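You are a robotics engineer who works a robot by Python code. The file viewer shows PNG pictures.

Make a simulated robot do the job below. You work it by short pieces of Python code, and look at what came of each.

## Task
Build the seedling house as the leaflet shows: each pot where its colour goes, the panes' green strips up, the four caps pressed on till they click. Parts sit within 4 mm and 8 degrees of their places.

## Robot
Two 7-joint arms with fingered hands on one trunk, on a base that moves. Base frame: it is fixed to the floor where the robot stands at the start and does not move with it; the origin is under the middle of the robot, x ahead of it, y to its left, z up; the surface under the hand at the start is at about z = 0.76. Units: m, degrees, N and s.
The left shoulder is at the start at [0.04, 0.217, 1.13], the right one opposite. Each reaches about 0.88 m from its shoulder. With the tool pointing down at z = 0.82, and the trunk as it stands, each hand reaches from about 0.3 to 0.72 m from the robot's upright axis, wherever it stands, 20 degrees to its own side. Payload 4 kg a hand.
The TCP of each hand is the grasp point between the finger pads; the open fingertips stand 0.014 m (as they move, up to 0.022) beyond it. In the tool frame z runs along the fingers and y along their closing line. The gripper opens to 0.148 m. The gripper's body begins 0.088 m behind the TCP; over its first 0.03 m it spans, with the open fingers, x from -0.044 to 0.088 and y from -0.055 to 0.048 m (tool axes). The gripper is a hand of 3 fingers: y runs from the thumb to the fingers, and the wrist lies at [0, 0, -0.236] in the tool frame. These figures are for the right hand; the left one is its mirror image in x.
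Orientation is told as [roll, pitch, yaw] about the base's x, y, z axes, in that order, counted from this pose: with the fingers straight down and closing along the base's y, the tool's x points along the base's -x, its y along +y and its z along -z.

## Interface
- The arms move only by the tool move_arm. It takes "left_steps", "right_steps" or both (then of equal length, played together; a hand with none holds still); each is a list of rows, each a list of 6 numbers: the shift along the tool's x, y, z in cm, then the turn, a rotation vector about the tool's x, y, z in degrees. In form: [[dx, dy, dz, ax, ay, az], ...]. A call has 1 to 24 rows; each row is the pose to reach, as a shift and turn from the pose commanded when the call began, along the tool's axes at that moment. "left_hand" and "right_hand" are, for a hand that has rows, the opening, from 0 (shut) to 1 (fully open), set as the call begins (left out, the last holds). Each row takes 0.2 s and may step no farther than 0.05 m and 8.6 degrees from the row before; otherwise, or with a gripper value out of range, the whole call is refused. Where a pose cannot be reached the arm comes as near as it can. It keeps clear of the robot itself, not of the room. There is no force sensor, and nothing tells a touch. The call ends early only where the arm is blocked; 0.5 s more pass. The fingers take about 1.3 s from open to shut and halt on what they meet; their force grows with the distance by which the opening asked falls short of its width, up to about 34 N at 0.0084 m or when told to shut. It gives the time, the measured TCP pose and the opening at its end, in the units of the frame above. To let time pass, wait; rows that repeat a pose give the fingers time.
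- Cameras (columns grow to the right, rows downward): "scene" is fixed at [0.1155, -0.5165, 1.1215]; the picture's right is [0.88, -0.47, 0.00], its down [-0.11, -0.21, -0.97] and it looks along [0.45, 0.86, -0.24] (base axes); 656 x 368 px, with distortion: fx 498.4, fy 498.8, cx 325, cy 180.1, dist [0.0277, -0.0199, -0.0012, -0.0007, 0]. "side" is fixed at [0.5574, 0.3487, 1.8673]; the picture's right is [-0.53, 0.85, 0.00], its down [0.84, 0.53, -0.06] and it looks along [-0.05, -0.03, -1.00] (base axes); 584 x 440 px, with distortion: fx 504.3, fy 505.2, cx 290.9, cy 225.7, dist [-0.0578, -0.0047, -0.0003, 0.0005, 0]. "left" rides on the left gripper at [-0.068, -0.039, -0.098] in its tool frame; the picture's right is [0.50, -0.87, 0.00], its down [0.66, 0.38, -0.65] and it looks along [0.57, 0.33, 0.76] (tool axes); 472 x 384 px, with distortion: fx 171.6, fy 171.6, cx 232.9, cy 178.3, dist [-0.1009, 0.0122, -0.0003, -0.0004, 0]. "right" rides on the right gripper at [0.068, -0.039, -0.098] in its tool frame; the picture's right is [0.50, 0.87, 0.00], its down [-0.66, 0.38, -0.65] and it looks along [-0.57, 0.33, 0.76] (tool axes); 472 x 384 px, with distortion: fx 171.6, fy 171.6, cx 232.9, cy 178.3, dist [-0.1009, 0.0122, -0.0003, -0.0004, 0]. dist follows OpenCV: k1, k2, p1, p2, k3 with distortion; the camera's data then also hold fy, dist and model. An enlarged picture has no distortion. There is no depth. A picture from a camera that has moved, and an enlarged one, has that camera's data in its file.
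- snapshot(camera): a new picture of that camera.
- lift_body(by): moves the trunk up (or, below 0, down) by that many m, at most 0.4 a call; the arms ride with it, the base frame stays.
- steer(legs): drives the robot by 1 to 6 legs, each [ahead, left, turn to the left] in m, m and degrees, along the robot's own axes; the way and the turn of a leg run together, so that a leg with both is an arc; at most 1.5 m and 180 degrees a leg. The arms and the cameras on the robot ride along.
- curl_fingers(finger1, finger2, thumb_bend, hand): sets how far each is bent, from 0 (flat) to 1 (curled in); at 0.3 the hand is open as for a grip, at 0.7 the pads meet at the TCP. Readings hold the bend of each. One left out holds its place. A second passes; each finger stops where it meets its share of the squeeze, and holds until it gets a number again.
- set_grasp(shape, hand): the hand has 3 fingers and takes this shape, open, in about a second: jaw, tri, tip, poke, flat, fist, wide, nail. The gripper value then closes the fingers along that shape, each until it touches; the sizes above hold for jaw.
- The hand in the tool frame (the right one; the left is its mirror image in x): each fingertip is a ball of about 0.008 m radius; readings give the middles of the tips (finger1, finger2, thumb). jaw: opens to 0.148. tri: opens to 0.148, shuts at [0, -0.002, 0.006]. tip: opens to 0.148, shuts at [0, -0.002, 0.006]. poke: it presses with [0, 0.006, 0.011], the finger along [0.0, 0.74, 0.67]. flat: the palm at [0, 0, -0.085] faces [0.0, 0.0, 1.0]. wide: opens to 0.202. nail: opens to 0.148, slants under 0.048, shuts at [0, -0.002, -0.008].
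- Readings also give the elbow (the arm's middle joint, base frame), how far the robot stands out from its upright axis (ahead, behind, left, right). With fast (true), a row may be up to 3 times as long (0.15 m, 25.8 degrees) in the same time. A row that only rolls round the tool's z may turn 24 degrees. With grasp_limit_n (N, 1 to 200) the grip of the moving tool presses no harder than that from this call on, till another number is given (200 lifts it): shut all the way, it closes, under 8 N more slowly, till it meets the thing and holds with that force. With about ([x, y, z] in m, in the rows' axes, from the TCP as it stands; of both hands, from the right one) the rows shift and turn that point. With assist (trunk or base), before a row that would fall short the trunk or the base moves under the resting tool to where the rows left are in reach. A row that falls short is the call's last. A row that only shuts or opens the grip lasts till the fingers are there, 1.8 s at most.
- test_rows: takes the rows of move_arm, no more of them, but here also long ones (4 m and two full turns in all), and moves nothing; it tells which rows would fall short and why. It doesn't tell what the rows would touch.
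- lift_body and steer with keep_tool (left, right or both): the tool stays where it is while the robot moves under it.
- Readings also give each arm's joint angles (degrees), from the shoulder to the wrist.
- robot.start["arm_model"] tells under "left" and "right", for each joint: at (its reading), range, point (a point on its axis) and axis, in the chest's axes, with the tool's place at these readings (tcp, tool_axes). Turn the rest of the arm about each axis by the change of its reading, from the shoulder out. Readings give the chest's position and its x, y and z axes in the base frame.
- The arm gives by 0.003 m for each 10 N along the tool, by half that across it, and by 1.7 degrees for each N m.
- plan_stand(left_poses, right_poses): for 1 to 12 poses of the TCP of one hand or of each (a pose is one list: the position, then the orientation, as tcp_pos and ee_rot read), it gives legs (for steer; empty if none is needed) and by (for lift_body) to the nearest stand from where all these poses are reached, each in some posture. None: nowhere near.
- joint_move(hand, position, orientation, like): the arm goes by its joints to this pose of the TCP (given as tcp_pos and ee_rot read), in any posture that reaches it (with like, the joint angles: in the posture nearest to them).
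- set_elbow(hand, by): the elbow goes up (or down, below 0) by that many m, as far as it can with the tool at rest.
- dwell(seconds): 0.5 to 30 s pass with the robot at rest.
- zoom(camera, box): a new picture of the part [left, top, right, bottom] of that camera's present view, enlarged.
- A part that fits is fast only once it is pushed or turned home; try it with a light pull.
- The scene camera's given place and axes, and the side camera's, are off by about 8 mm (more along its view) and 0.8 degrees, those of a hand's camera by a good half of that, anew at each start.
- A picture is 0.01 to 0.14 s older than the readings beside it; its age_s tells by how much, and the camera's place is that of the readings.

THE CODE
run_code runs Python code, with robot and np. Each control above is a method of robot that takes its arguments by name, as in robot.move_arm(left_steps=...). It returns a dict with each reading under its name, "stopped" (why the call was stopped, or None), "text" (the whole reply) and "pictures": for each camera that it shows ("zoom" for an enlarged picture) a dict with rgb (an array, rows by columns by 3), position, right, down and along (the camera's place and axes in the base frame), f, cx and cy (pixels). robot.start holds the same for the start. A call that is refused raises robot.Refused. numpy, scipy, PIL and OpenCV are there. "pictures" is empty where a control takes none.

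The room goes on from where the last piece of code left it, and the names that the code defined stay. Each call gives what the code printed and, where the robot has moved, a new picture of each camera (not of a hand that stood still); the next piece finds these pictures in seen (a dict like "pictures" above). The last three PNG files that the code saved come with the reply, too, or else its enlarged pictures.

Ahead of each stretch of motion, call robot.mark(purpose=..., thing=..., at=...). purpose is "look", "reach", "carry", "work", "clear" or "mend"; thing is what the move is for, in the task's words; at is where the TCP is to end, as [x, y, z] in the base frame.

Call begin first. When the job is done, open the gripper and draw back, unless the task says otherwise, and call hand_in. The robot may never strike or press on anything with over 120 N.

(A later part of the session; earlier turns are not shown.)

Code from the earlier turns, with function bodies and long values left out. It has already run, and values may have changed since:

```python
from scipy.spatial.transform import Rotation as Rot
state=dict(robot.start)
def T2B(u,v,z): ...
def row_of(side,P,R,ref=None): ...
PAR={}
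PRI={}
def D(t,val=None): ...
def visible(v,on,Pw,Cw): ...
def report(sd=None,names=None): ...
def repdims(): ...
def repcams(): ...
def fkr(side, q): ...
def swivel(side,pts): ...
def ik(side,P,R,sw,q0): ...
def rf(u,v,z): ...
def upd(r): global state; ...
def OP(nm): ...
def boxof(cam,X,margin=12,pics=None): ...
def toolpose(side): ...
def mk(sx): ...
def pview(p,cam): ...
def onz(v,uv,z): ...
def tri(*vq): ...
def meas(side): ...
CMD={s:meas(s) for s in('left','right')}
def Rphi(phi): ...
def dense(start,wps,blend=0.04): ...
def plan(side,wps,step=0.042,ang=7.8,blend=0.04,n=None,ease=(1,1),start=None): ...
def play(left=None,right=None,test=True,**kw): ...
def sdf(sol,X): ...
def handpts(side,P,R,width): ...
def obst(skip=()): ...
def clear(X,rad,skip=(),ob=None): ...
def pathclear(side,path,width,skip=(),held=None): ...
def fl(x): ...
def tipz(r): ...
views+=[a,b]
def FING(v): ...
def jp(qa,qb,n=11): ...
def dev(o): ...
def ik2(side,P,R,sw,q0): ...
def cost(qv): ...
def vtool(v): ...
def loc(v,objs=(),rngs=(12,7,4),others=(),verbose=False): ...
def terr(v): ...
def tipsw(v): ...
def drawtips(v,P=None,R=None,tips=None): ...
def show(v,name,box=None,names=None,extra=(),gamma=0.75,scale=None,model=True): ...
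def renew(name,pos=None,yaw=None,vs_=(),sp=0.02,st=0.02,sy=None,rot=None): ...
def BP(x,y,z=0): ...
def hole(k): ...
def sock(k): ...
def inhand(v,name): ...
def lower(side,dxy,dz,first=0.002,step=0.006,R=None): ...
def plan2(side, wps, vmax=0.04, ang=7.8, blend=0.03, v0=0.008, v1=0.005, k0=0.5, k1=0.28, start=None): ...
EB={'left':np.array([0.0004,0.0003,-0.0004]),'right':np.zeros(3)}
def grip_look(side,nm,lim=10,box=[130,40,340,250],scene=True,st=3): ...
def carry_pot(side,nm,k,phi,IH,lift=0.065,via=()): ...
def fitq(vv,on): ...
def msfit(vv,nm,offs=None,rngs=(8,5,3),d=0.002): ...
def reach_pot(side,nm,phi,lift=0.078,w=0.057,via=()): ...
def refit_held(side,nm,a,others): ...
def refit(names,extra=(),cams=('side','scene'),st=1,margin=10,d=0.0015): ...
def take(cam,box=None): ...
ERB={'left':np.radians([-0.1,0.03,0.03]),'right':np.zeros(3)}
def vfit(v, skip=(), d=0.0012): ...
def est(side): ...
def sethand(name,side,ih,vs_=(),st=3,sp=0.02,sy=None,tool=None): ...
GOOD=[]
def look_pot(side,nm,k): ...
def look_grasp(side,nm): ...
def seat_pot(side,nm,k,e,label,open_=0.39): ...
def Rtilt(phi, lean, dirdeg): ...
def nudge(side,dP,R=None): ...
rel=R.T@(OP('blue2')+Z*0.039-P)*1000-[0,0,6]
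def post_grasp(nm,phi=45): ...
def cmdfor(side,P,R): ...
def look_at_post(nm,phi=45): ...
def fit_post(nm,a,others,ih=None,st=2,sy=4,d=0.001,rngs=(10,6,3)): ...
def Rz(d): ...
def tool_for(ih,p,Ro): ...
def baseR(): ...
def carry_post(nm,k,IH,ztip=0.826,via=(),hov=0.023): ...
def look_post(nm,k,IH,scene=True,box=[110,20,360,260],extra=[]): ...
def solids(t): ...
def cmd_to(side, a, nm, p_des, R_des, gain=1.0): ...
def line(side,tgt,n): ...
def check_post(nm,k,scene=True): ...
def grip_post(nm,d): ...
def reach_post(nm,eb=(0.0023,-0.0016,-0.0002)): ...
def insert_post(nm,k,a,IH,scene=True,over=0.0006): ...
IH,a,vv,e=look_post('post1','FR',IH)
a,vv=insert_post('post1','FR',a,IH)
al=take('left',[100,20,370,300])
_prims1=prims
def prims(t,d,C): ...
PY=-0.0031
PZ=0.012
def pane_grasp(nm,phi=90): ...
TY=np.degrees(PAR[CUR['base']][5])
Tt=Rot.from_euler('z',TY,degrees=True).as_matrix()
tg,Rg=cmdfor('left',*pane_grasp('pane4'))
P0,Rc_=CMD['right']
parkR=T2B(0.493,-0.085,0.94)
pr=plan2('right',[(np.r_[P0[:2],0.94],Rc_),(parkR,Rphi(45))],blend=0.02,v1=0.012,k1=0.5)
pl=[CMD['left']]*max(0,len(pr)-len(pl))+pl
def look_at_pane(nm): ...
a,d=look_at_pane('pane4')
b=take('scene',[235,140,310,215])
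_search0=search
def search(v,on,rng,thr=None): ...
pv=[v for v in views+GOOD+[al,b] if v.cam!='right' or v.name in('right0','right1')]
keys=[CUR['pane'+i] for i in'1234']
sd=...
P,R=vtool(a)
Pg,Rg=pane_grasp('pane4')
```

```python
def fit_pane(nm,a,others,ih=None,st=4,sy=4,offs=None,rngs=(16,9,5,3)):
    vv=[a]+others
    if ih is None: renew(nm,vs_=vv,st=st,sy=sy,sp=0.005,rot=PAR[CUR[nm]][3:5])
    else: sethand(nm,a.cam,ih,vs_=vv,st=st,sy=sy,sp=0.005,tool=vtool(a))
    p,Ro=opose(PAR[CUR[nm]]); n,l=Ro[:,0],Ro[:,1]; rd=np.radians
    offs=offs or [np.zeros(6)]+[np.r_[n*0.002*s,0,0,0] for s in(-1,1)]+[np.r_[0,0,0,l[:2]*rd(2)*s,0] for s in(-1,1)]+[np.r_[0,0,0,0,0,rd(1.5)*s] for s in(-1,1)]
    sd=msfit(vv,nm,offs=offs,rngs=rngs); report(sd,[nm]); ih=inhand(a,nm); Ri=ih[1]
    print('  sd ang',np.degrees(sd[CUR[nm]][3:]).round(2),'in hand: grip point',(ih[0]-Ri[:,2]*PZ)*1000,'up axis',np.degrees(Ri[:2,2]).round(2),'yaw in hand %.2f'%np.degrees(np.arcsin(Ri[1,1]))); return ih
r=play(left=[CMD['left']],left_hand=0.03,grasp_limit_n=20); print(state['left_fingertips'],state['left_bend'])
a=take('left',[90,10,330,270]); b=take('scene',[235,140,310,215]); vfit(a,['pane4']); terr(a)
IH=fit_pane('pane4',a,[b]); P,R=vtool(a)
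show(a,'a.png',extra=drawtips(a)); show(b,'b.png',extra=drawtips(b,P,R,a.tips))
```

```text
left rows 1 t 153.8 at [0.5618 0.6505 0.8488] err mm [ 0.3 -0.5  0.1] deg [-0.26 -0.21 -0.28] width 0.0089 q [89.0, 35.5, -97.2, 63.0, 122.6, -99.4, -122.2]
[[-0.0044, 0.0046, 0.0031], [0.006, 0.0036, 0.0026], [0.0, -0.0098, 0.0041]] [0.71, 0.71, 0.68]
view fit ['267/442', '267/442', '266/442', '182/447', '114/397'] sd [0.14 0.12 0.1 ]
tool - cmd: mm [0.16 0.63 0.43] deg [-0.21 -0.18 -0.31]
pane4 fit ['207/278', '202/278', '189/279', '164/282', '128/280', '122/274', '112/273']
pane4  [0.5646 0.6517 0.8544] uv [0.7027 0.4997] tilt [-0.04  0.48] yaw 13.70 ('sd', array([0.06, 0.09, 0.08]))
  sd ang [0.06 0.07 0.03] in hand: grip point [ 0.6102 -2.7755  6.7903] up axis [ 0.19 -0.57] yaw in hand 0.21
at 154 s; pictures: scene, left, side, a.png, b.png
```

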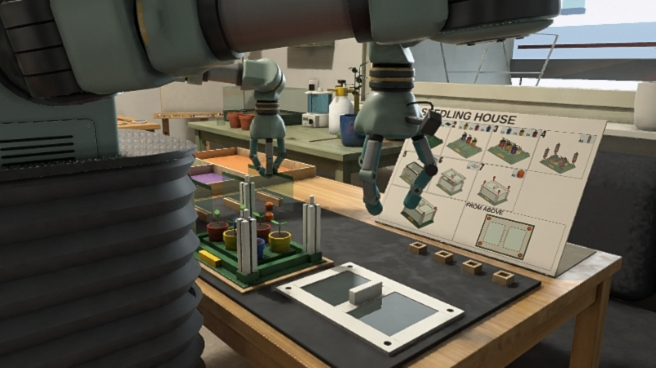

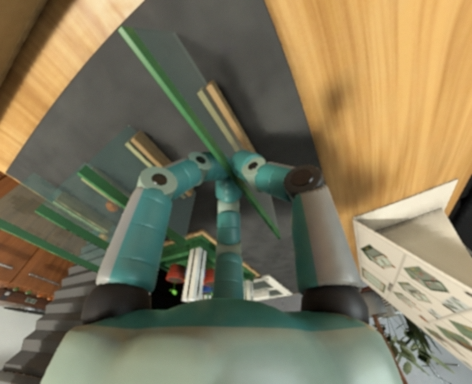

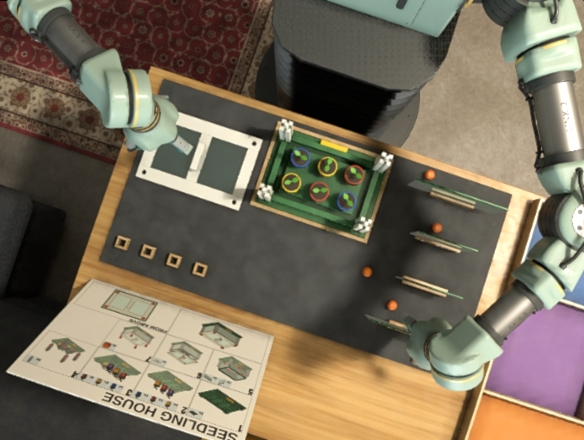

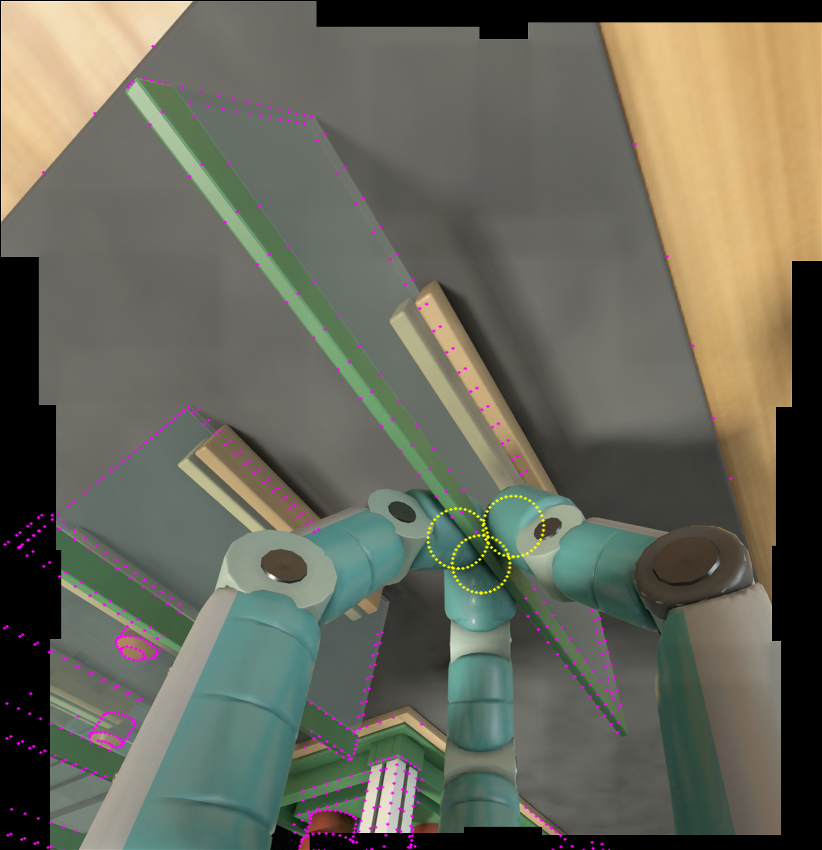

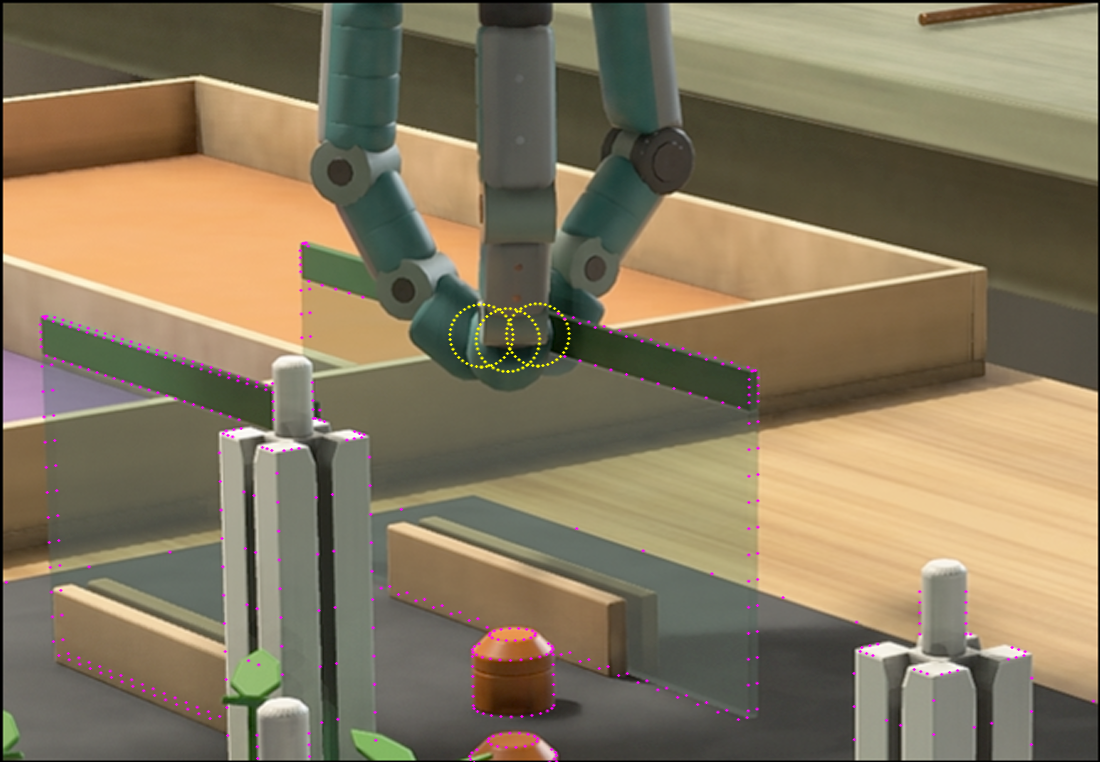

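```python
SP={'NR':'post4','NL':'post3','FL':'post2','FR':'post1'}
def posttop(k,h=0.088):
    p,R=opose(PAR[CUR[SP[k]]]); return p+R[:,2]*h
def slotpose(k1,k2,yaw0):
    # top centre of the seated pane and its axes; its long axis runs from k1 to k2
    A,B=posttop(k1),posttop(k2); c=(A+B)/2; c[2]=sock(k1)[2]+0.088; l=B-A; l[2]=0; l/=np.linalg.norm(l)
    return c,np.c_[np.cross(l,Z),l,Z]
def panepts(nm,ih,P,R):
    l=D(OT[CUR[nm]])['l']; Q=np.array([[0,y,z] for y in np.linspace(-l,l,41) for z in(-0.088,-0.06,-0.03,0)]); return P+(ih[0]+Q@ih[1].T)@R.T
def carry_pane(nm,k1,k2,IH,hov=0.108,zup=0.96,via=None,blend=(0.05,0.008)):
    P0,Rc_=CMD['left']; c,Rs=slotpose(k1,k2,0); Pt,Rt=cmdfor('left',*tool_for(IH,c+Z*hov,Rs)); zt=Pt[2]+0.012
    wps=[(np.r_[P0[:2],zup],Rc_)]+(via or [])+[(np.r_[Pt[:2],zt],Rt),(Pt,Rt)]
    path=plan2('left',wps,blend=[blend[0]]+[0.04]*len(via or [])+[blend[1]],v0=0.007,k0=0.5,v1=0.006,k1=0.35,vmax=0.042)
    ob=obst([nm,'rack'+nm[-1]]); cl=[clear(panepts(nm,IH,P,R),0.0015,ob=ob) for P,R in path]
    print('rows',len(path),'pane clear',min(cl,key=lambda a:a[0]),[c_[0] for c_ in cl]); return path,Pt
path,tg=carry_pane('pane4','FR','FL',IH)
print([(Tt.T@p[0]).round(3) for p in path])
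print(robot.test_rows(left_steps=[row_of('left',*p) for p in path])['text'])
```

```text
rows 16 pane clear (0.0038, 'post1') [0.0271, 0.028, 0.0398, 0.068, 0.084, 0.0669, 0.0513, 0.0415, 0.0417, 0.0469, 0.0309, 0.0198, 0.0152, 0.0153, 0.0107, 0.0038]
[array([0.699, 0.5  , 0.857]), array([0.699, 0.5  , 0.871]), array([0.699, 0.5  , 0.894]), array([0.698, 0.498, 0.93 ]), array([0.684, 0.476, 0.96 ]), array([0.663, 0.443, 0.967]), array([0.642, 0.409, 0.971]), array([0.62 , 0.375, 0.975]), array([0.598, 0.341, 0.98 ]), array([0.577, 0.307, 0.984]), array([0.557, 0.276, 0.988]), array([0.543, 0.253, 0.99 ]), array([0.533, 0.237, 0.992]), array([0.526, 0.226, 0.994]), array([0.522, 0.22 , 0.989]), array([0.522, 0.22 , 0.982])]
every row is in reach
left fingertips at the last pose, as now bent (base frame): [[0.45, 0.341, 0.979], [0.453, 0.33, 0.979], [0.464, 0.339, 0.979]]
at 154 s; pictures: scene, side
```

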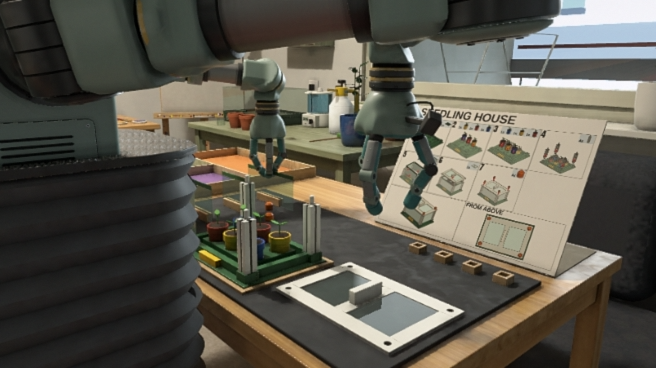

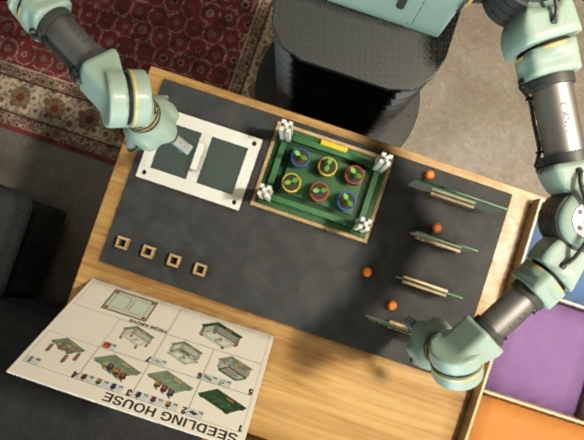

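```python
robot.mark(purpose='carry',thing='long pane',at=fl(tg-Z*0.108))
r=play(left=path); print(state['left_fingertips'])
def look_pane(nm,k1,k2,IH,scene=True,right=False,box=[40,0,420,290],**kw):
    sethand(nm,'left',IH); a=take('left',box); p,Ro=opose(PAR[CUR[nm]]); l=D(OT[CUR[nm]])['l']
    X=[p+Ro@[0,y,z] for y in(-l,l) for z in(0,-0.088)]+[posttop(k1,0.06),posttop(k2,0.06)]
    vv=[take('scene',boxof('scene',X,10))] if scene else []
    if right: w=take('right',boxof('right',X,10)); vfit(w,[nm],d=0.002); vv.append(w)
    vfit(a,[nm]); e=terr(a); ih=fit_pane(nm,a,vv,IH,**kw); rel(nm,k1,k2); return ih,a,vv,e
def rel(nm,k1,k2):
    p,Ro=opose(PAR[CUR[nm]]); c,Rs=slotpose(k1,k2,0); l=D(OT[CUR[nm]])['l']
    if Ro[:,1]@Rs[:,1]<0: Rs=Rs@np.diag([-1,-1,1.])
    for s in(-1,1):
        print('  end',s,'bottom corner (across,along,above mouth)',(Rs.T@(p+Ro@[0,s*l,-0.088]-c-Rs[:,1]*s*l)*1000).round(2),'top corner',(Rs.T@(p+Ro@[0,s*l,0]-c-Rs[:,1]*s*l)*1000).round(2))
IH,a,vv,e=look_pane('pane4','FR','FL',IH); show(a,'a.png'); show(vv[0],'b.png')
```

```text
left rows 16 t 158.4 at [0.4555 0.337  0.9813] err mm [ 0.5  0.1 -1.1] deg [-0.07  0.05 -0.01] width 0.009 q [111.3, 16.8, -102.2, 104.6, 136.9, -96.2, -67.0]
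[[-0.0044, 0.0046, 0.0031], [0.006, 0.0036, 0.0026], [0.0, -0.0098, 0.0041]]
view fit ['700/900', '699/901', '697/900', '675/900', '599/887'] sd [0.1  0.11 0.06]
tool - cmd: mm [-0.11  0.25 -0.24] deg [-0.05  0.04  0.01]
pane4 fit ['249/324', '248/324', '206/323', '169/323', '160/324', '149/322', '148/325']
pane4  [0.4578 0.337  0.9876] uv [0.5245 0.2192] tilt [-0.23  0.57] yaw 13.65 ('sd', array([0.04, 0.07, 0.05]))
  sd ang [0.04 0.05 0.03] in hand: grip point [ 0.9084 -2.6638  6.6397] up axis [ 0.  -1.1] yaw in hand 0.10
  end -1 bottom corner (across,along,above mouth) [-1.32 -0.67 20.87] top corner [ -0.38  -0.53 108.87]
  end 1 bottom corner (across,along,above mouth) [-1.31 -0.67 20.55] top corner [ -0.37  -0.53 108.54]
at 158 s; pictures: scene, left, side, a.png, b.png
```

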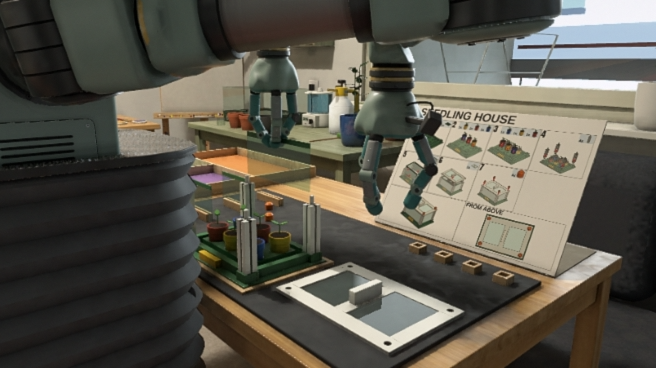

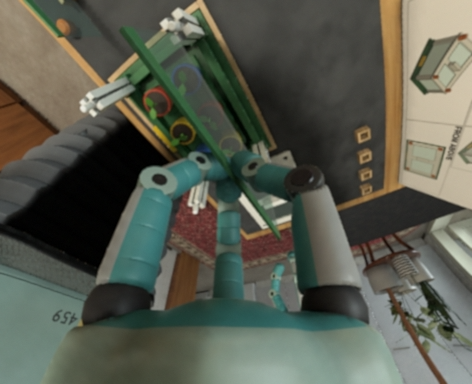

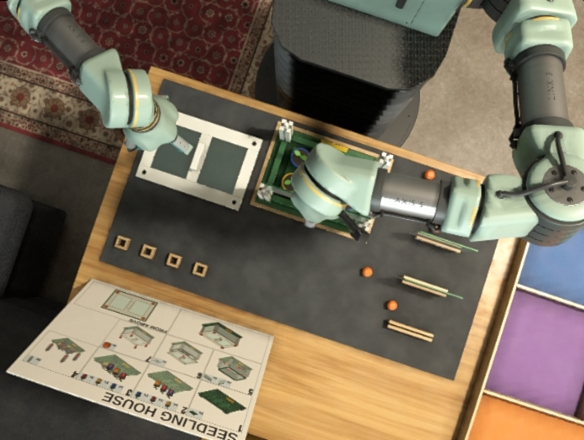

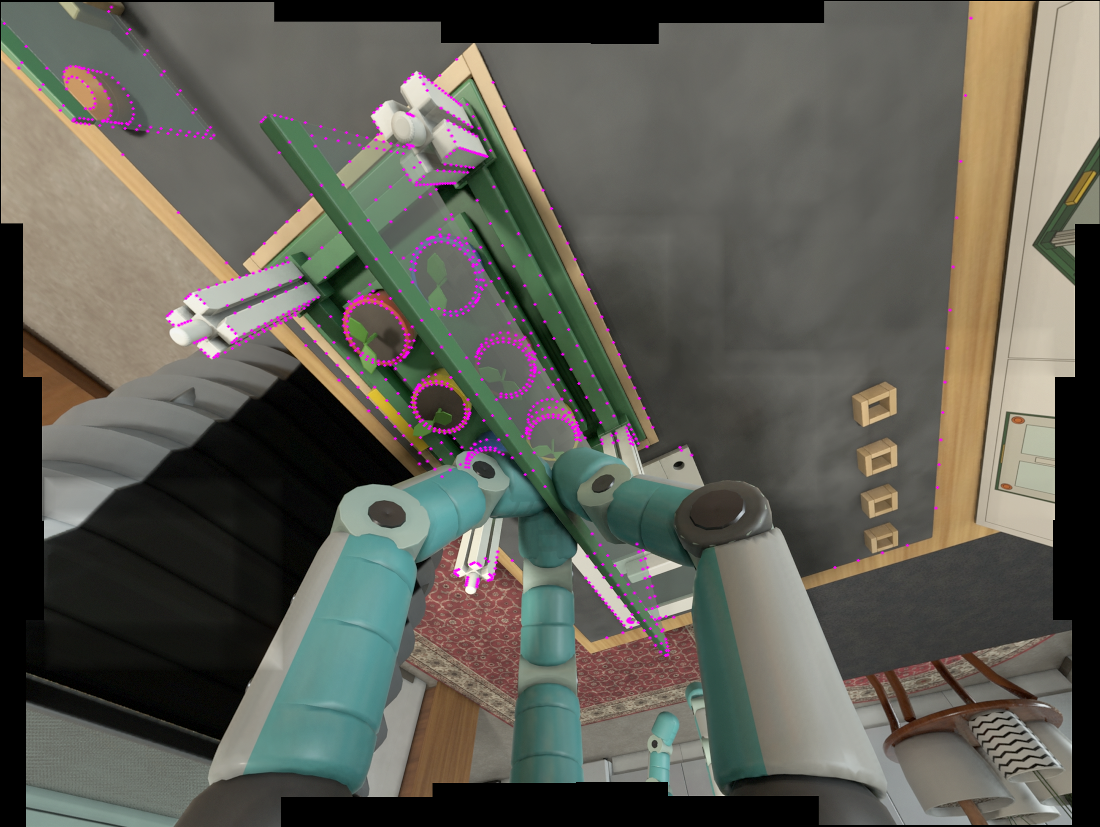

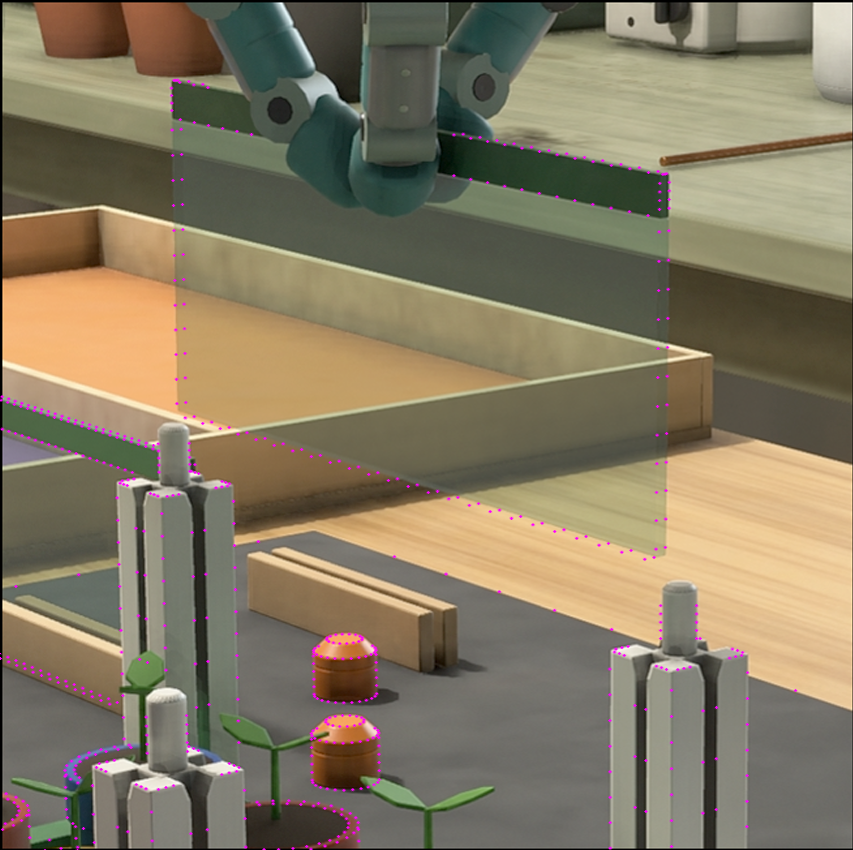

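```python
def pane_target(nm,k1,k2):
    c,Rs=slotpose(k1,k2,0); p,Ro=opose(PAR[CUR[nm]])
    return c,(Rs if Ro[:,1]@Rs[:,1]>0 else Rs@np.diag([-1,-1,1.]))
c,Rs=pane_target('pane4','FR','FL'); Pt,Rt=cmd_to('left',a,'pane4',c,Rs); Pfin=Pt.copy()
r=play(left=[(Pt+Z*h,Rt) for h in(0.107,0.101,0.095,0.090,0.086,0.081,0.076)])
IH,a,vv,e=look_pane('pane4','FR','FL',IH); show(vv[0],'b.png'); q=proj(a,posttop('FL'))[0]; show(a,'a.png',box=[q[0]-300,q[1]-220,q[0]+300,q[1]+280],model=False)
```

```text
left rows 7 t 160.3 at [0.4546 0.3376 0.9492] err mm [-0.6  0.1 -0.5] deg [-0.12  0.03 -0.02] width 0.009 q [107.7, 16.9, -103.2, 106.5, 131.1, -94.0, -65.6]
view fit ['654/828', '653/828', '653/828', '634/832', '271/834'] sd [0.09 0.1  0.05]
tool - cmd: mm [-0.6  -0.2   0.22] deg [-0.11 -0.02  0.02]
pane4 fit ['245/297', '214/294', '183/295', '154/295', '154/288', '151/293', '151/295']
pane4  [0.4576 0.3371 0.9555] uv [0.5244 0.2193] tilt [-0.05 -0.05] yaw 13.69 ('sd', array([0.04, 0.07, 0.05]))
  sd ang [0.04 0.05 0.03] in hand: grip point [ 0.9824 -2.7376  6.4694] up axis [ 0.02 -1.1 ] yaw in hand 0.12
  end -1 bottom corner (across,along,above mouth) [ -0.4   -0.49 -11.26] top corner [-0.46 -0.39 76.74]
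  end 1 bottom corner (across,along,above mouth) [ -0.51  -0.49 -11.47] top corner [-0.57 -0.39 76.53]
at 160 s; pictures: scene, left, side, b.png, a.png
```

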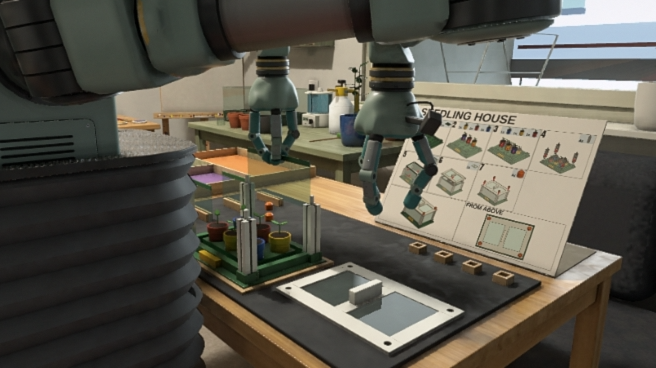

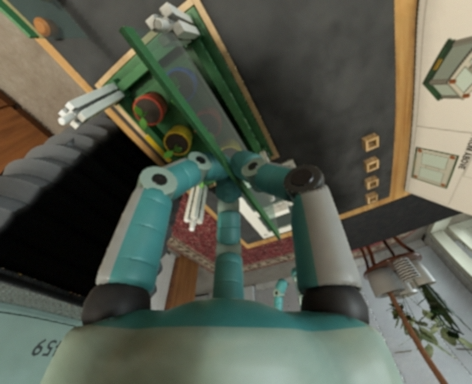

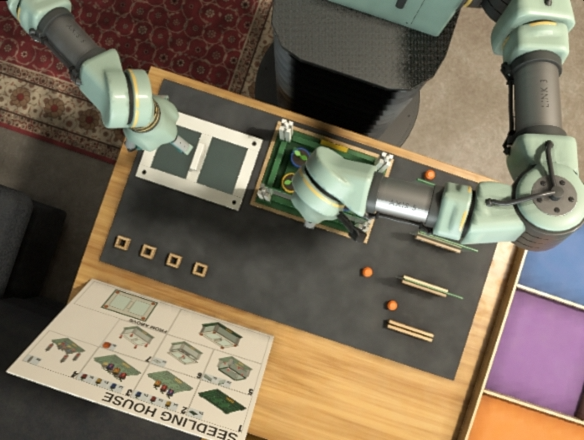

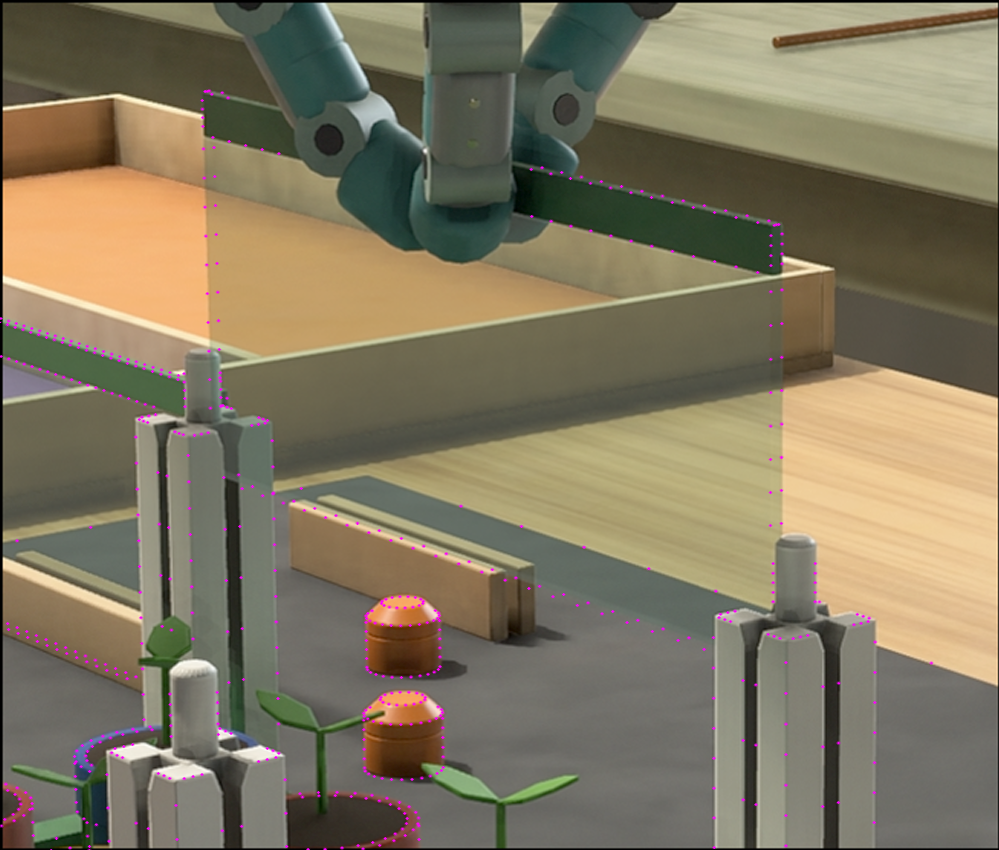

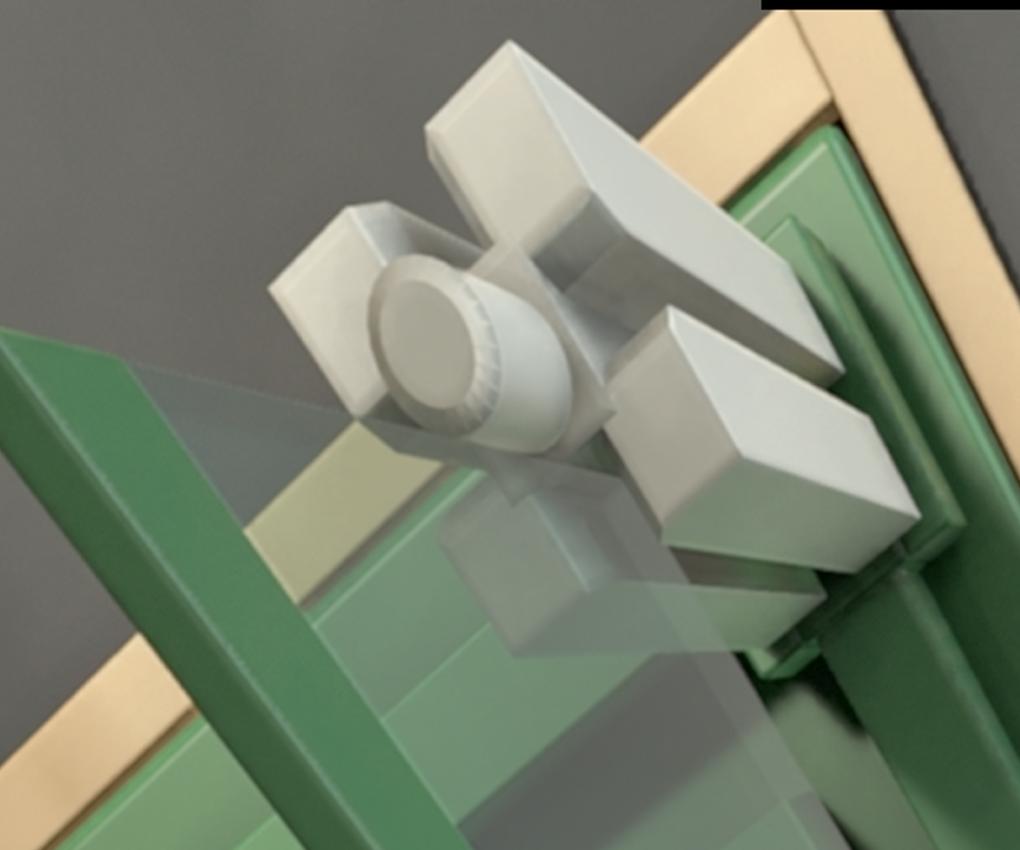

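```python
import inspect
IH,a,vv,e=look_pane('pane4','FR','FL',IH,right=True)
c,Rs=pane_target('pane4','FR','FL'); Pt,Rt2=cmd_to('left',a,'pane4',c,Rs)
print(Pt,Pfin,CMD['left'][0], Rot.from_matrix(Rt2@CMD['left'][1].T).as_rotvec(degrees=True))
show(vv[0],'s.png',None,['pane4','post1','post2'])
show(a,'a.png',None,['pane4','post1','post2'])
```

```text
view fit ['590/886', '586/886', '521/886', '447/879', '411/890'] sd [0.18 0.16 0.4 ]
view fit ['656/828', '656/828', '656/827', '640/831', '264/835'] sd [0.09 0.1  0.05]
tool - cmd: mm [-0.61 -0.19  0.21] deg [-0.12 -0.02  0.02]
pane4 fit ['284/362', '233/357', '220/363', '190/367', '179/359', '172/352', '170/352']
pane4  [0.4576 0.3371 0.9555] uv [0.5244 0.2193] tilt [-0.04 -0.12] yaw 13.69 ('sd', array([0.04, 0.07, 0.05]))
  sd ang [0.04 0.05 0.03] in hand: grip point [ 1.0014 -2.7605  6.4413] up axis [ 0.02 -1.03] yaw in hand 0.12
  end -1 bottom corner (across,along,above mouth) [ -0.29  -0.5  -11.24] top corner [-0.45 -0.4  76.76]
  end 1 bottom corner (across,along,above mouth) [ -0.41  -0.5  -11.46] top corner [-0.57 -0.4  76.54]
[0.4556 0.3381 0.8731] [0.4552 0.3376 0.8737] [0.4552 0.3376 0.9497] [ 0.0384  0.1192 -0.034 ]
at 160 s; pictures: s.png, a.png
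```

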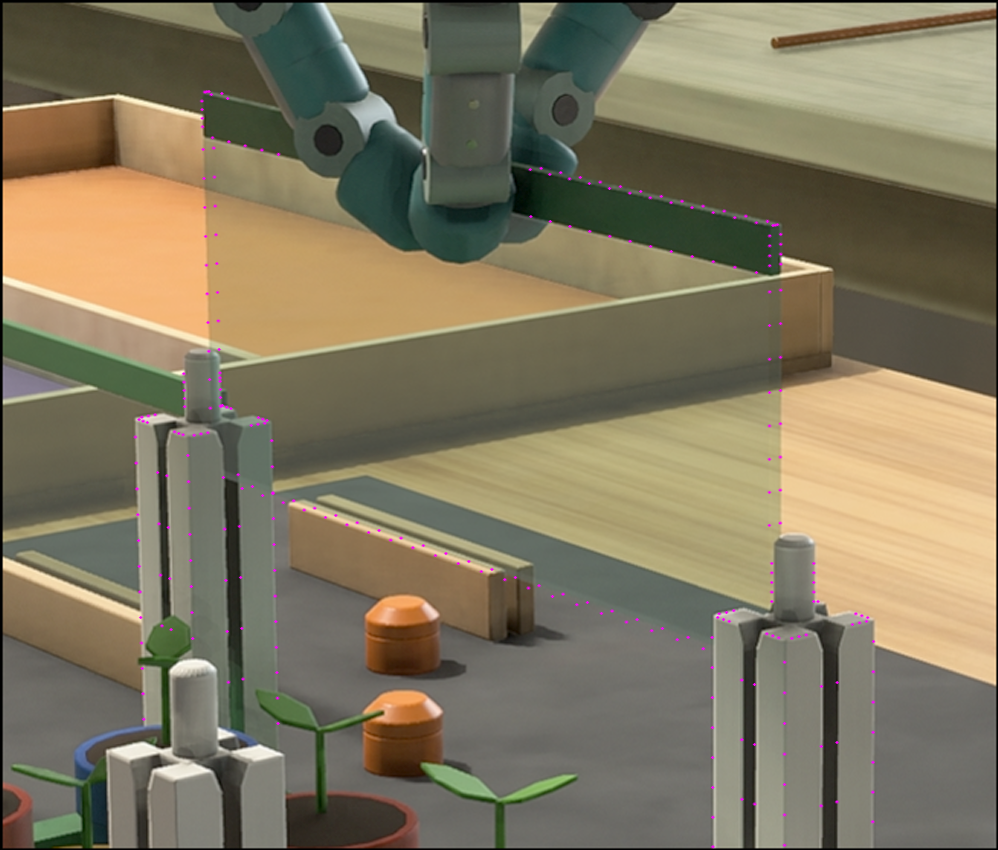

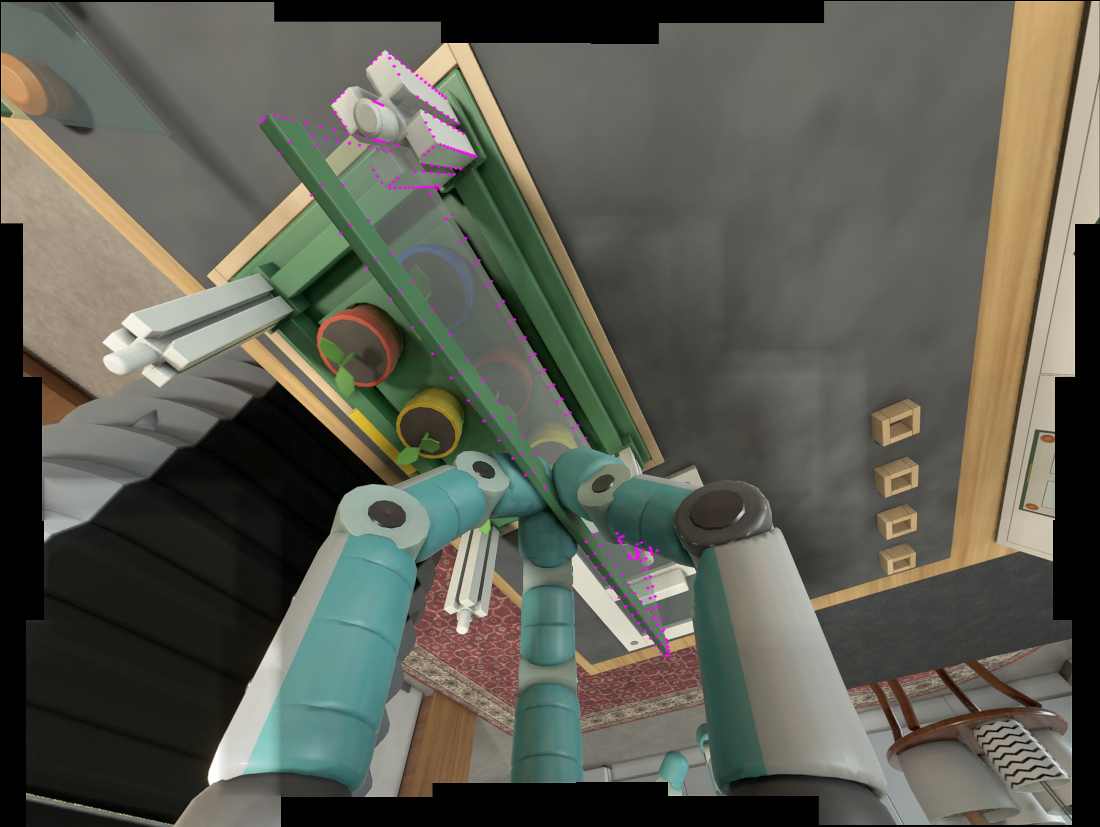

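```python
Pe=Pt.copy(); Pe[:2]=(Pt[:2]+CMD['left'][0][:2])/2+ (Pt[:2]-CMD['left'][0][:2])*0.3; Pe[2]-=0.0004
path=plan2('left',[(Pe,Rt2)],vmax=0.016,v0=0.006,k0=0.5,v1=0.0025,k1=0.4)
print(len(path),[round(p[0][2],4) for p in path]); print(pathclear('left',path,0.004,['pane4']))
robot.mark(purpose='carry',thing='long pane, far side',at=fl(Pe))
play(left=path)
IH,a,vv,e=look_pane('pane4','FR','FL',IH,right=True)
show(vv[0],'s.png',None,['pane4','post1','post2'])
show(a,'a.png',None,['pane4','post1','post2'])
```

```text
8 [np.float64(0.9419), np.float64(0.9289), np.float64(0.9128), np.float64(0.8978), np.float64(0.8874), np.float64(0.8805), np.float64(0.8758), np.float64(0.8727)]
(0.0122, 'red1')
left rows 8 t 162.2 at [0.4565 0.3375 0.8738] err mm [ 1.  -0.5  1.1] deg [-0.17 -0.16  0.03] width 0.009 q [98.6, 16.7, -105.7, 106.9, 119.4, -90.2, -64.6]
view fit ['489/665', '488/664', '410/667', '350/645', '278/659'] sd [0.22 0.15 0.38]
view fit ['527/727', '522/723', '514/722', '296/709', '247/704'] sd [0.08 0.09 0.05]
tool - cmd: mm [-0.09 -0.02  1.09] deg [-0.12 -0.21  0.06]
pane4 fit ['121/138', '121/138', '120/138', '119/138', '113/212', '98/219', '82/168']
pane4  [0.4584 0.3376 0.8794] uv [0.5253 0.2197] tilt [ 0.06 -0.58] yaw 13.68 ('sd', array([1.18, 4.86, 0.09]))
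  sd ang [0.14 0.49 0.05] in hand: grip point [ 1.0018 -2.7976  6.4548] up axis [-0.01 -0.64] yaw in hand 0.10
  end -1 bottom corner (across,along,above mouth) [  1.31  -0.15 -87.38] top corner [ 0.42 -0.03  0.61]
  end 1 bottom corner (across,along,above mouth) [  1.23  -0.15 -87.64] top corner [ 0.34 -0.03  0.35]
at 162 s; pictures: scene, left, side, s.png, a.png
```

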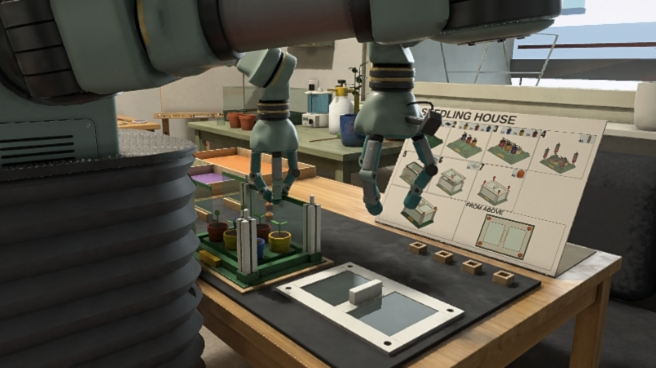

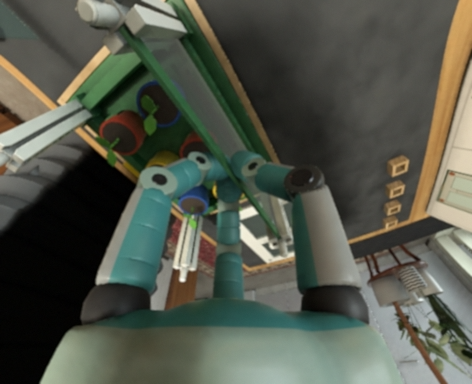

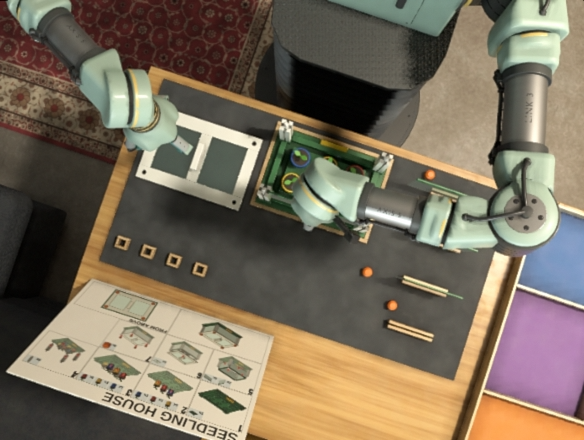

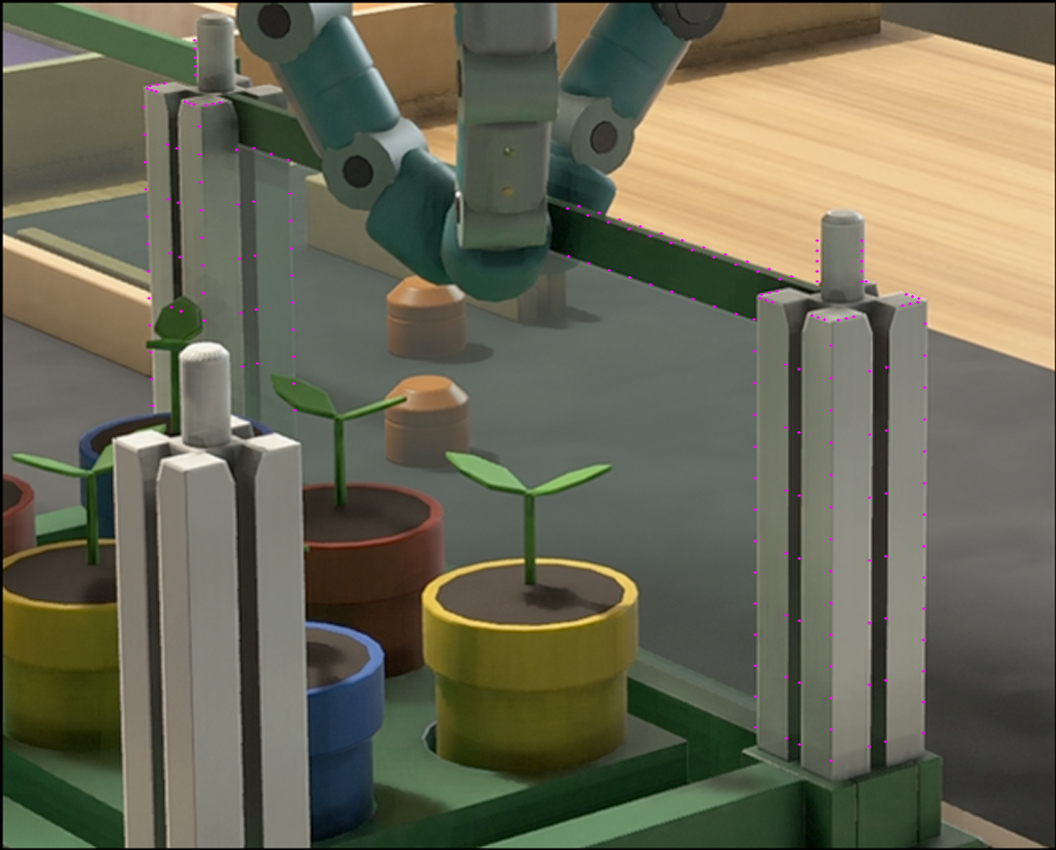

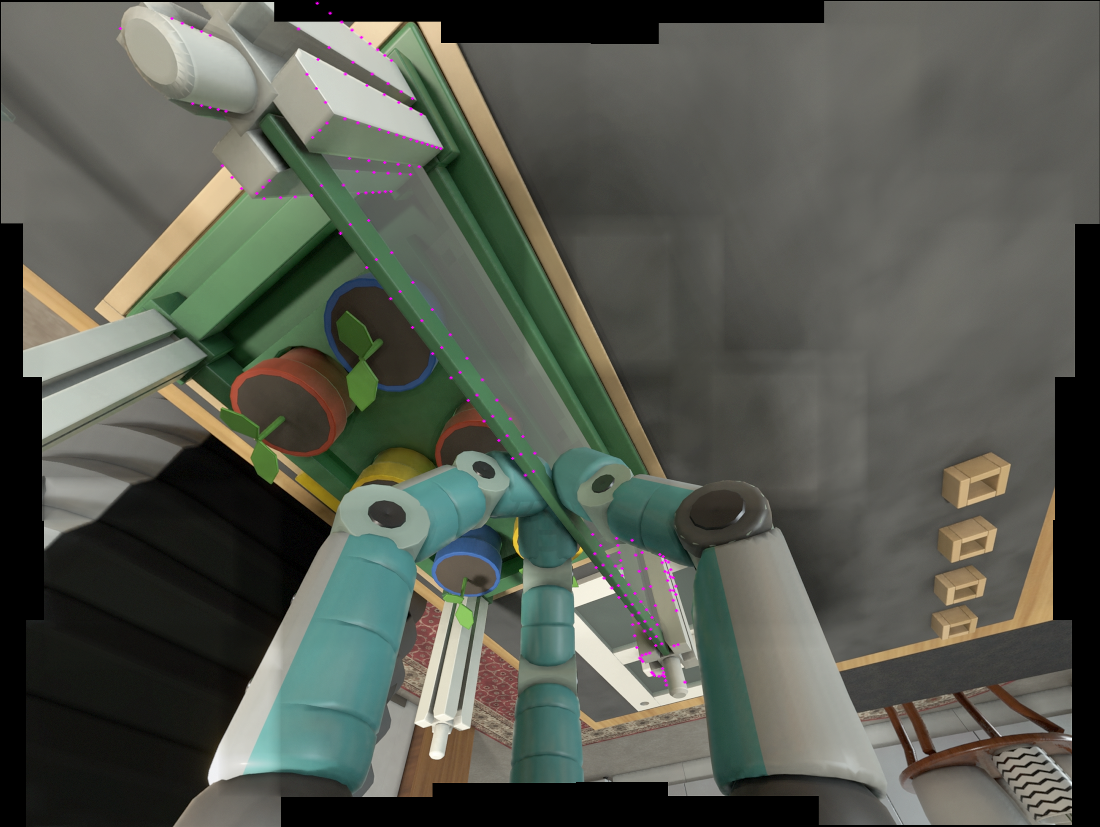

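```python
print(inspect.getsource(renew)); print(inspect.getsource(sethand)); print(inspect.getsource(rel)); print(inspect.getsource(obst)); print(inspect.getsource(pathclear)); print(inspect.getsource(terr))
print(EB,ERB)
for nm in ['pane1','pane2','pane3']:
    p,Ro=OP(nm)[:2]; print(nm,p,Tt.T@p,np.degrees(PAR[CUR[nm]][3:]))
Pg,Rg=pane_grasp('pane3'); print(Pg)
```

```text
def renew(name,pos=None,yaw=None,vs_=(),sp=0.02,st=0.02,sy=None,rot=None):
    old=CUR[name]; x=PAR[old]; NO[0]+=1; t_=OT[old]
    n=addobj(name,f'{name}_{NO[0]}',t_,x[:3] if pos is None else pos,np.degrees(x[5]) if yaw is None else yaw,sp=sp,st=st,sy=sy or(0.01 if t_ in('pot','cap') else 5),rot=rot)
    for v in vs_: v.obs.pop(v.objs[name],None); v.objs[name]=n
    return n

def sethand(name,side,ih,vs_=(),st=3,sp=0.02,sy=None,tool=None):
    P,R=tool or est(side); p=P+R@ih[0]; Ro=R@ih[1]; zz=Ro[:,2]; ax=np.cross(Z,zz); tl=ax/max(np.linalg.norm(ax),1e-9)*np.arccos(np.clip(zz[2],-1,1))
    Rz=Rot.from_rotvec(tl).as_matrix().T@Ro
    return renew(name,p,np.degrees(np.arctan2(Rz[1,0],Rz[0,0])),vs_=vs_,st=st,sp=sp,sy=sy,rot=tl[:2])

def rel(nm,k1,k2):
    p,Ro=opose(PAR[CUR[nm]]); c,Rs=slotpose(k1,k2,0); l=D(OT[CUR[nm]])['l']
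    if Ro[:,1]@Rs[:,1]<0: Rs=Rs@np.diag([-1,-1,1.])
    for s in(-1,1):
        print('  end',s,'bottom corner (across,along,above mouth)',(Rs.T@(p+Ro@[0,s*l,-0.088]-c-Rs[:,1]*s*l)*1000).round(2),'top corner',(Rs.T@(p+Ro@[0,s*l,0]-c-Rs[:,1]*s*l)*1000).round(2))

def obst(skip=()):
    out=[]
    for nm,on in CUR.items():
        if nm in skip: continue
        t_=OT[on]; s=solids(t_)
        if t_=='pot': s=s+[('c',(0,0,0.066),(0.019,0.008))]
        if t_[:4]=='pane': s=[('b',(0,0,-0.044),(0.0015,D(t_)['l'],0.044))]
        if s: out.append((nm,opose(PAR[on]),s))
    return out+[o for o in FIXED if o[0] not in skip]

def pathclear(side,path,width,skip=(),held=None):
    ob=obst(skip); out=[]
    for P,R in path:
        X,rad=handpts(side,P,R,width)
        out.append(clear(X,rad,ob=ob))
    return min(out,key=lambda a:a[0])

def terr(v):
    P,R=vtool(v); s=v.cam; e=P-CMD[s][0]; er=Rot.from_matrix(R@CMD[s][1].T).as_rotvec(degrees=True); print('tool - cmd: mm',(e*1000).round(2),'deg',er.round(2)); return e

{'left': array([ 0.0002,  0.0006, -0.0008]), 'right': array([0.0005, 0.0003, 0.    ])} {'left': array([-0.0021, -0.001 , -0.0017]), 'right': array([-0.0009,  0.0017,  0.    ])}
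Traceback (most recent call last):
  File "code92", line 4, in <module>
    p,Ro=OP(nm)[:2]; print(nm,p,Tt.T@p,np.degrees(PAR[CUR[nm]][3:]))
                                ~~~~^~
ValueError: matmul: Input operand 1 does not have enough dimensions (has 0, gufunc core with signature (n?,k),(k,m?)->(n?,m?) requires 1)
at 162 s; pictures: none, as the robot has not moved
```

```python
for nm in ['pane1','pane2','pane3']:
    p,Ro=opose(PAR[CUR[nm]]); print(nm,p,Tt.T@p,np.degrees(PAR[CUR[nm]][3:]))
Pg,Rg=pane_grasp('pane3'); Pc,Rc=cmdfor('left',Pg,Rg); print(Pg,Pc)
P0,R0_=CMD['left']
wps=[(np.r_[P0[:2],0.935],R0_),(np.r_[Pc[:2],0.925],Rc),(Pc+Z*0.028,Rc)]
path=plan2('left',wps,blend=[0.03,0.03],v0=0.003,k0=0.8,v1=0.008,k1=0.4,vmax=0.042)
path=[(P0+Z*0.0003,R0_)]+path
print(len(path)); print([ (Tt.T@p[0]).round(3) for p in path])
print([pathclear('left',[p],0.037) for p in path])
```

```text
pane1 [0.2724 0.581  0.8541] [0.402  0.5001 0.8541] [ 0.0043  0.0909 13.6855]
pane2 [0.3697 0.6046 0.854 ] [0.5022 0.5001 0.854 ] [ 0.0121 -0.0419 13.6799]
pane3 [0.467  0.6283 0.8539] [0.6023 0.5001 0.8539] [-0.0415 -0.2137 13.6731]
[0.464  0.6276 0.8479] [0.4638 0.627  0.8487]
15
[array([0.523, 0.221, 0.873]), array([0.523, 0.221, 0.877]), array([0.523, 0.221, 0.886]), array([0.523, 0.221, 0.906]), array([0.528, 0.239, 0.933]), array([0.538, 0.278, 0.933]), array([0.549, 0.316, 0.932]), array([0.559, 0.355, 0.93 ]), array([0.57 , 0.393, 0.929]), array([0.58 , 0.431, 0.927]), array([0.591, 0.469, 0.926]), array([0.598, 0.495, 0.918]), array([0.599, 0.5  , 0.899]), array([0.599, 0.5  , 0.886]), array([0.599, 0.5  , 0.877])]
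[(0.0034, 'pane4'), (0.0034, 'pane4'), (0.0033, 'pane4'), (0.0136, 'pane4'), (0.0374, 'pane4'), (0.027, 'post2'), (0.0231, 'post2'), (0.0238, 'post2'), (0.0469, 'post2'), (0.0569, 'pane3'), (0.0565, 'pane3'), (0.0494, 'pane3'), (0.0313, 'pane3'), (0.019, 'pane3'), (0.0115, 'pane3')]
at 162 s; pictures: none, as the robot has not moved
```

```python
robot.mark(purpose='clear',thing='long pane, far side',at=fl(path[3][0]))
play(left=path[:4],left_hand=0.25) if False else None
robot.mark(purpose='reach',thing='short pane',at=fl(path[-1][0]))
play(left=path,left_hand=0.25)
a,d=look_at_pane('pane3')
show(a,'a.png',None,['pane3','pane2','cap3','cap4'])
X=[posttop(k,h) for k in SP for h in (0.02,-0.08)]
s_=take('scene',boxof('scene',X,10)); show(s_,'s.png',None,['pane4','post1','post2','post3','post4'])
```

```text
left rows 15 t 166.6 at [0.4646 0.6286 0.8765] err mm [ 0.8  1.6 -0.2] deg [ 0.07  0.05 -0.28] width 0.0374 q [96.2, 49.7, -102.3, 95.2, 123.1, -99.5, -104.7]
view fit ['717/1050', '708/1050', '689/1057', '635/1063', '620/1062'] sd [0.06 0.07 0.05]
tool - cmd: mm [0.12 2.15 0.48] deg [ 0.12  0.07 -0.29]
to grasp (u,v,z) mm [ -0.2927  -1.5251 -29.2845] rot [-0.24 -0.13  0.19] fit (np.float64(128.12653657476872), 168) reading err [ 0.6553 -0.5778 -0.6882]
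at 167 s; pictures: scene, left, side, a.png, s.png
```

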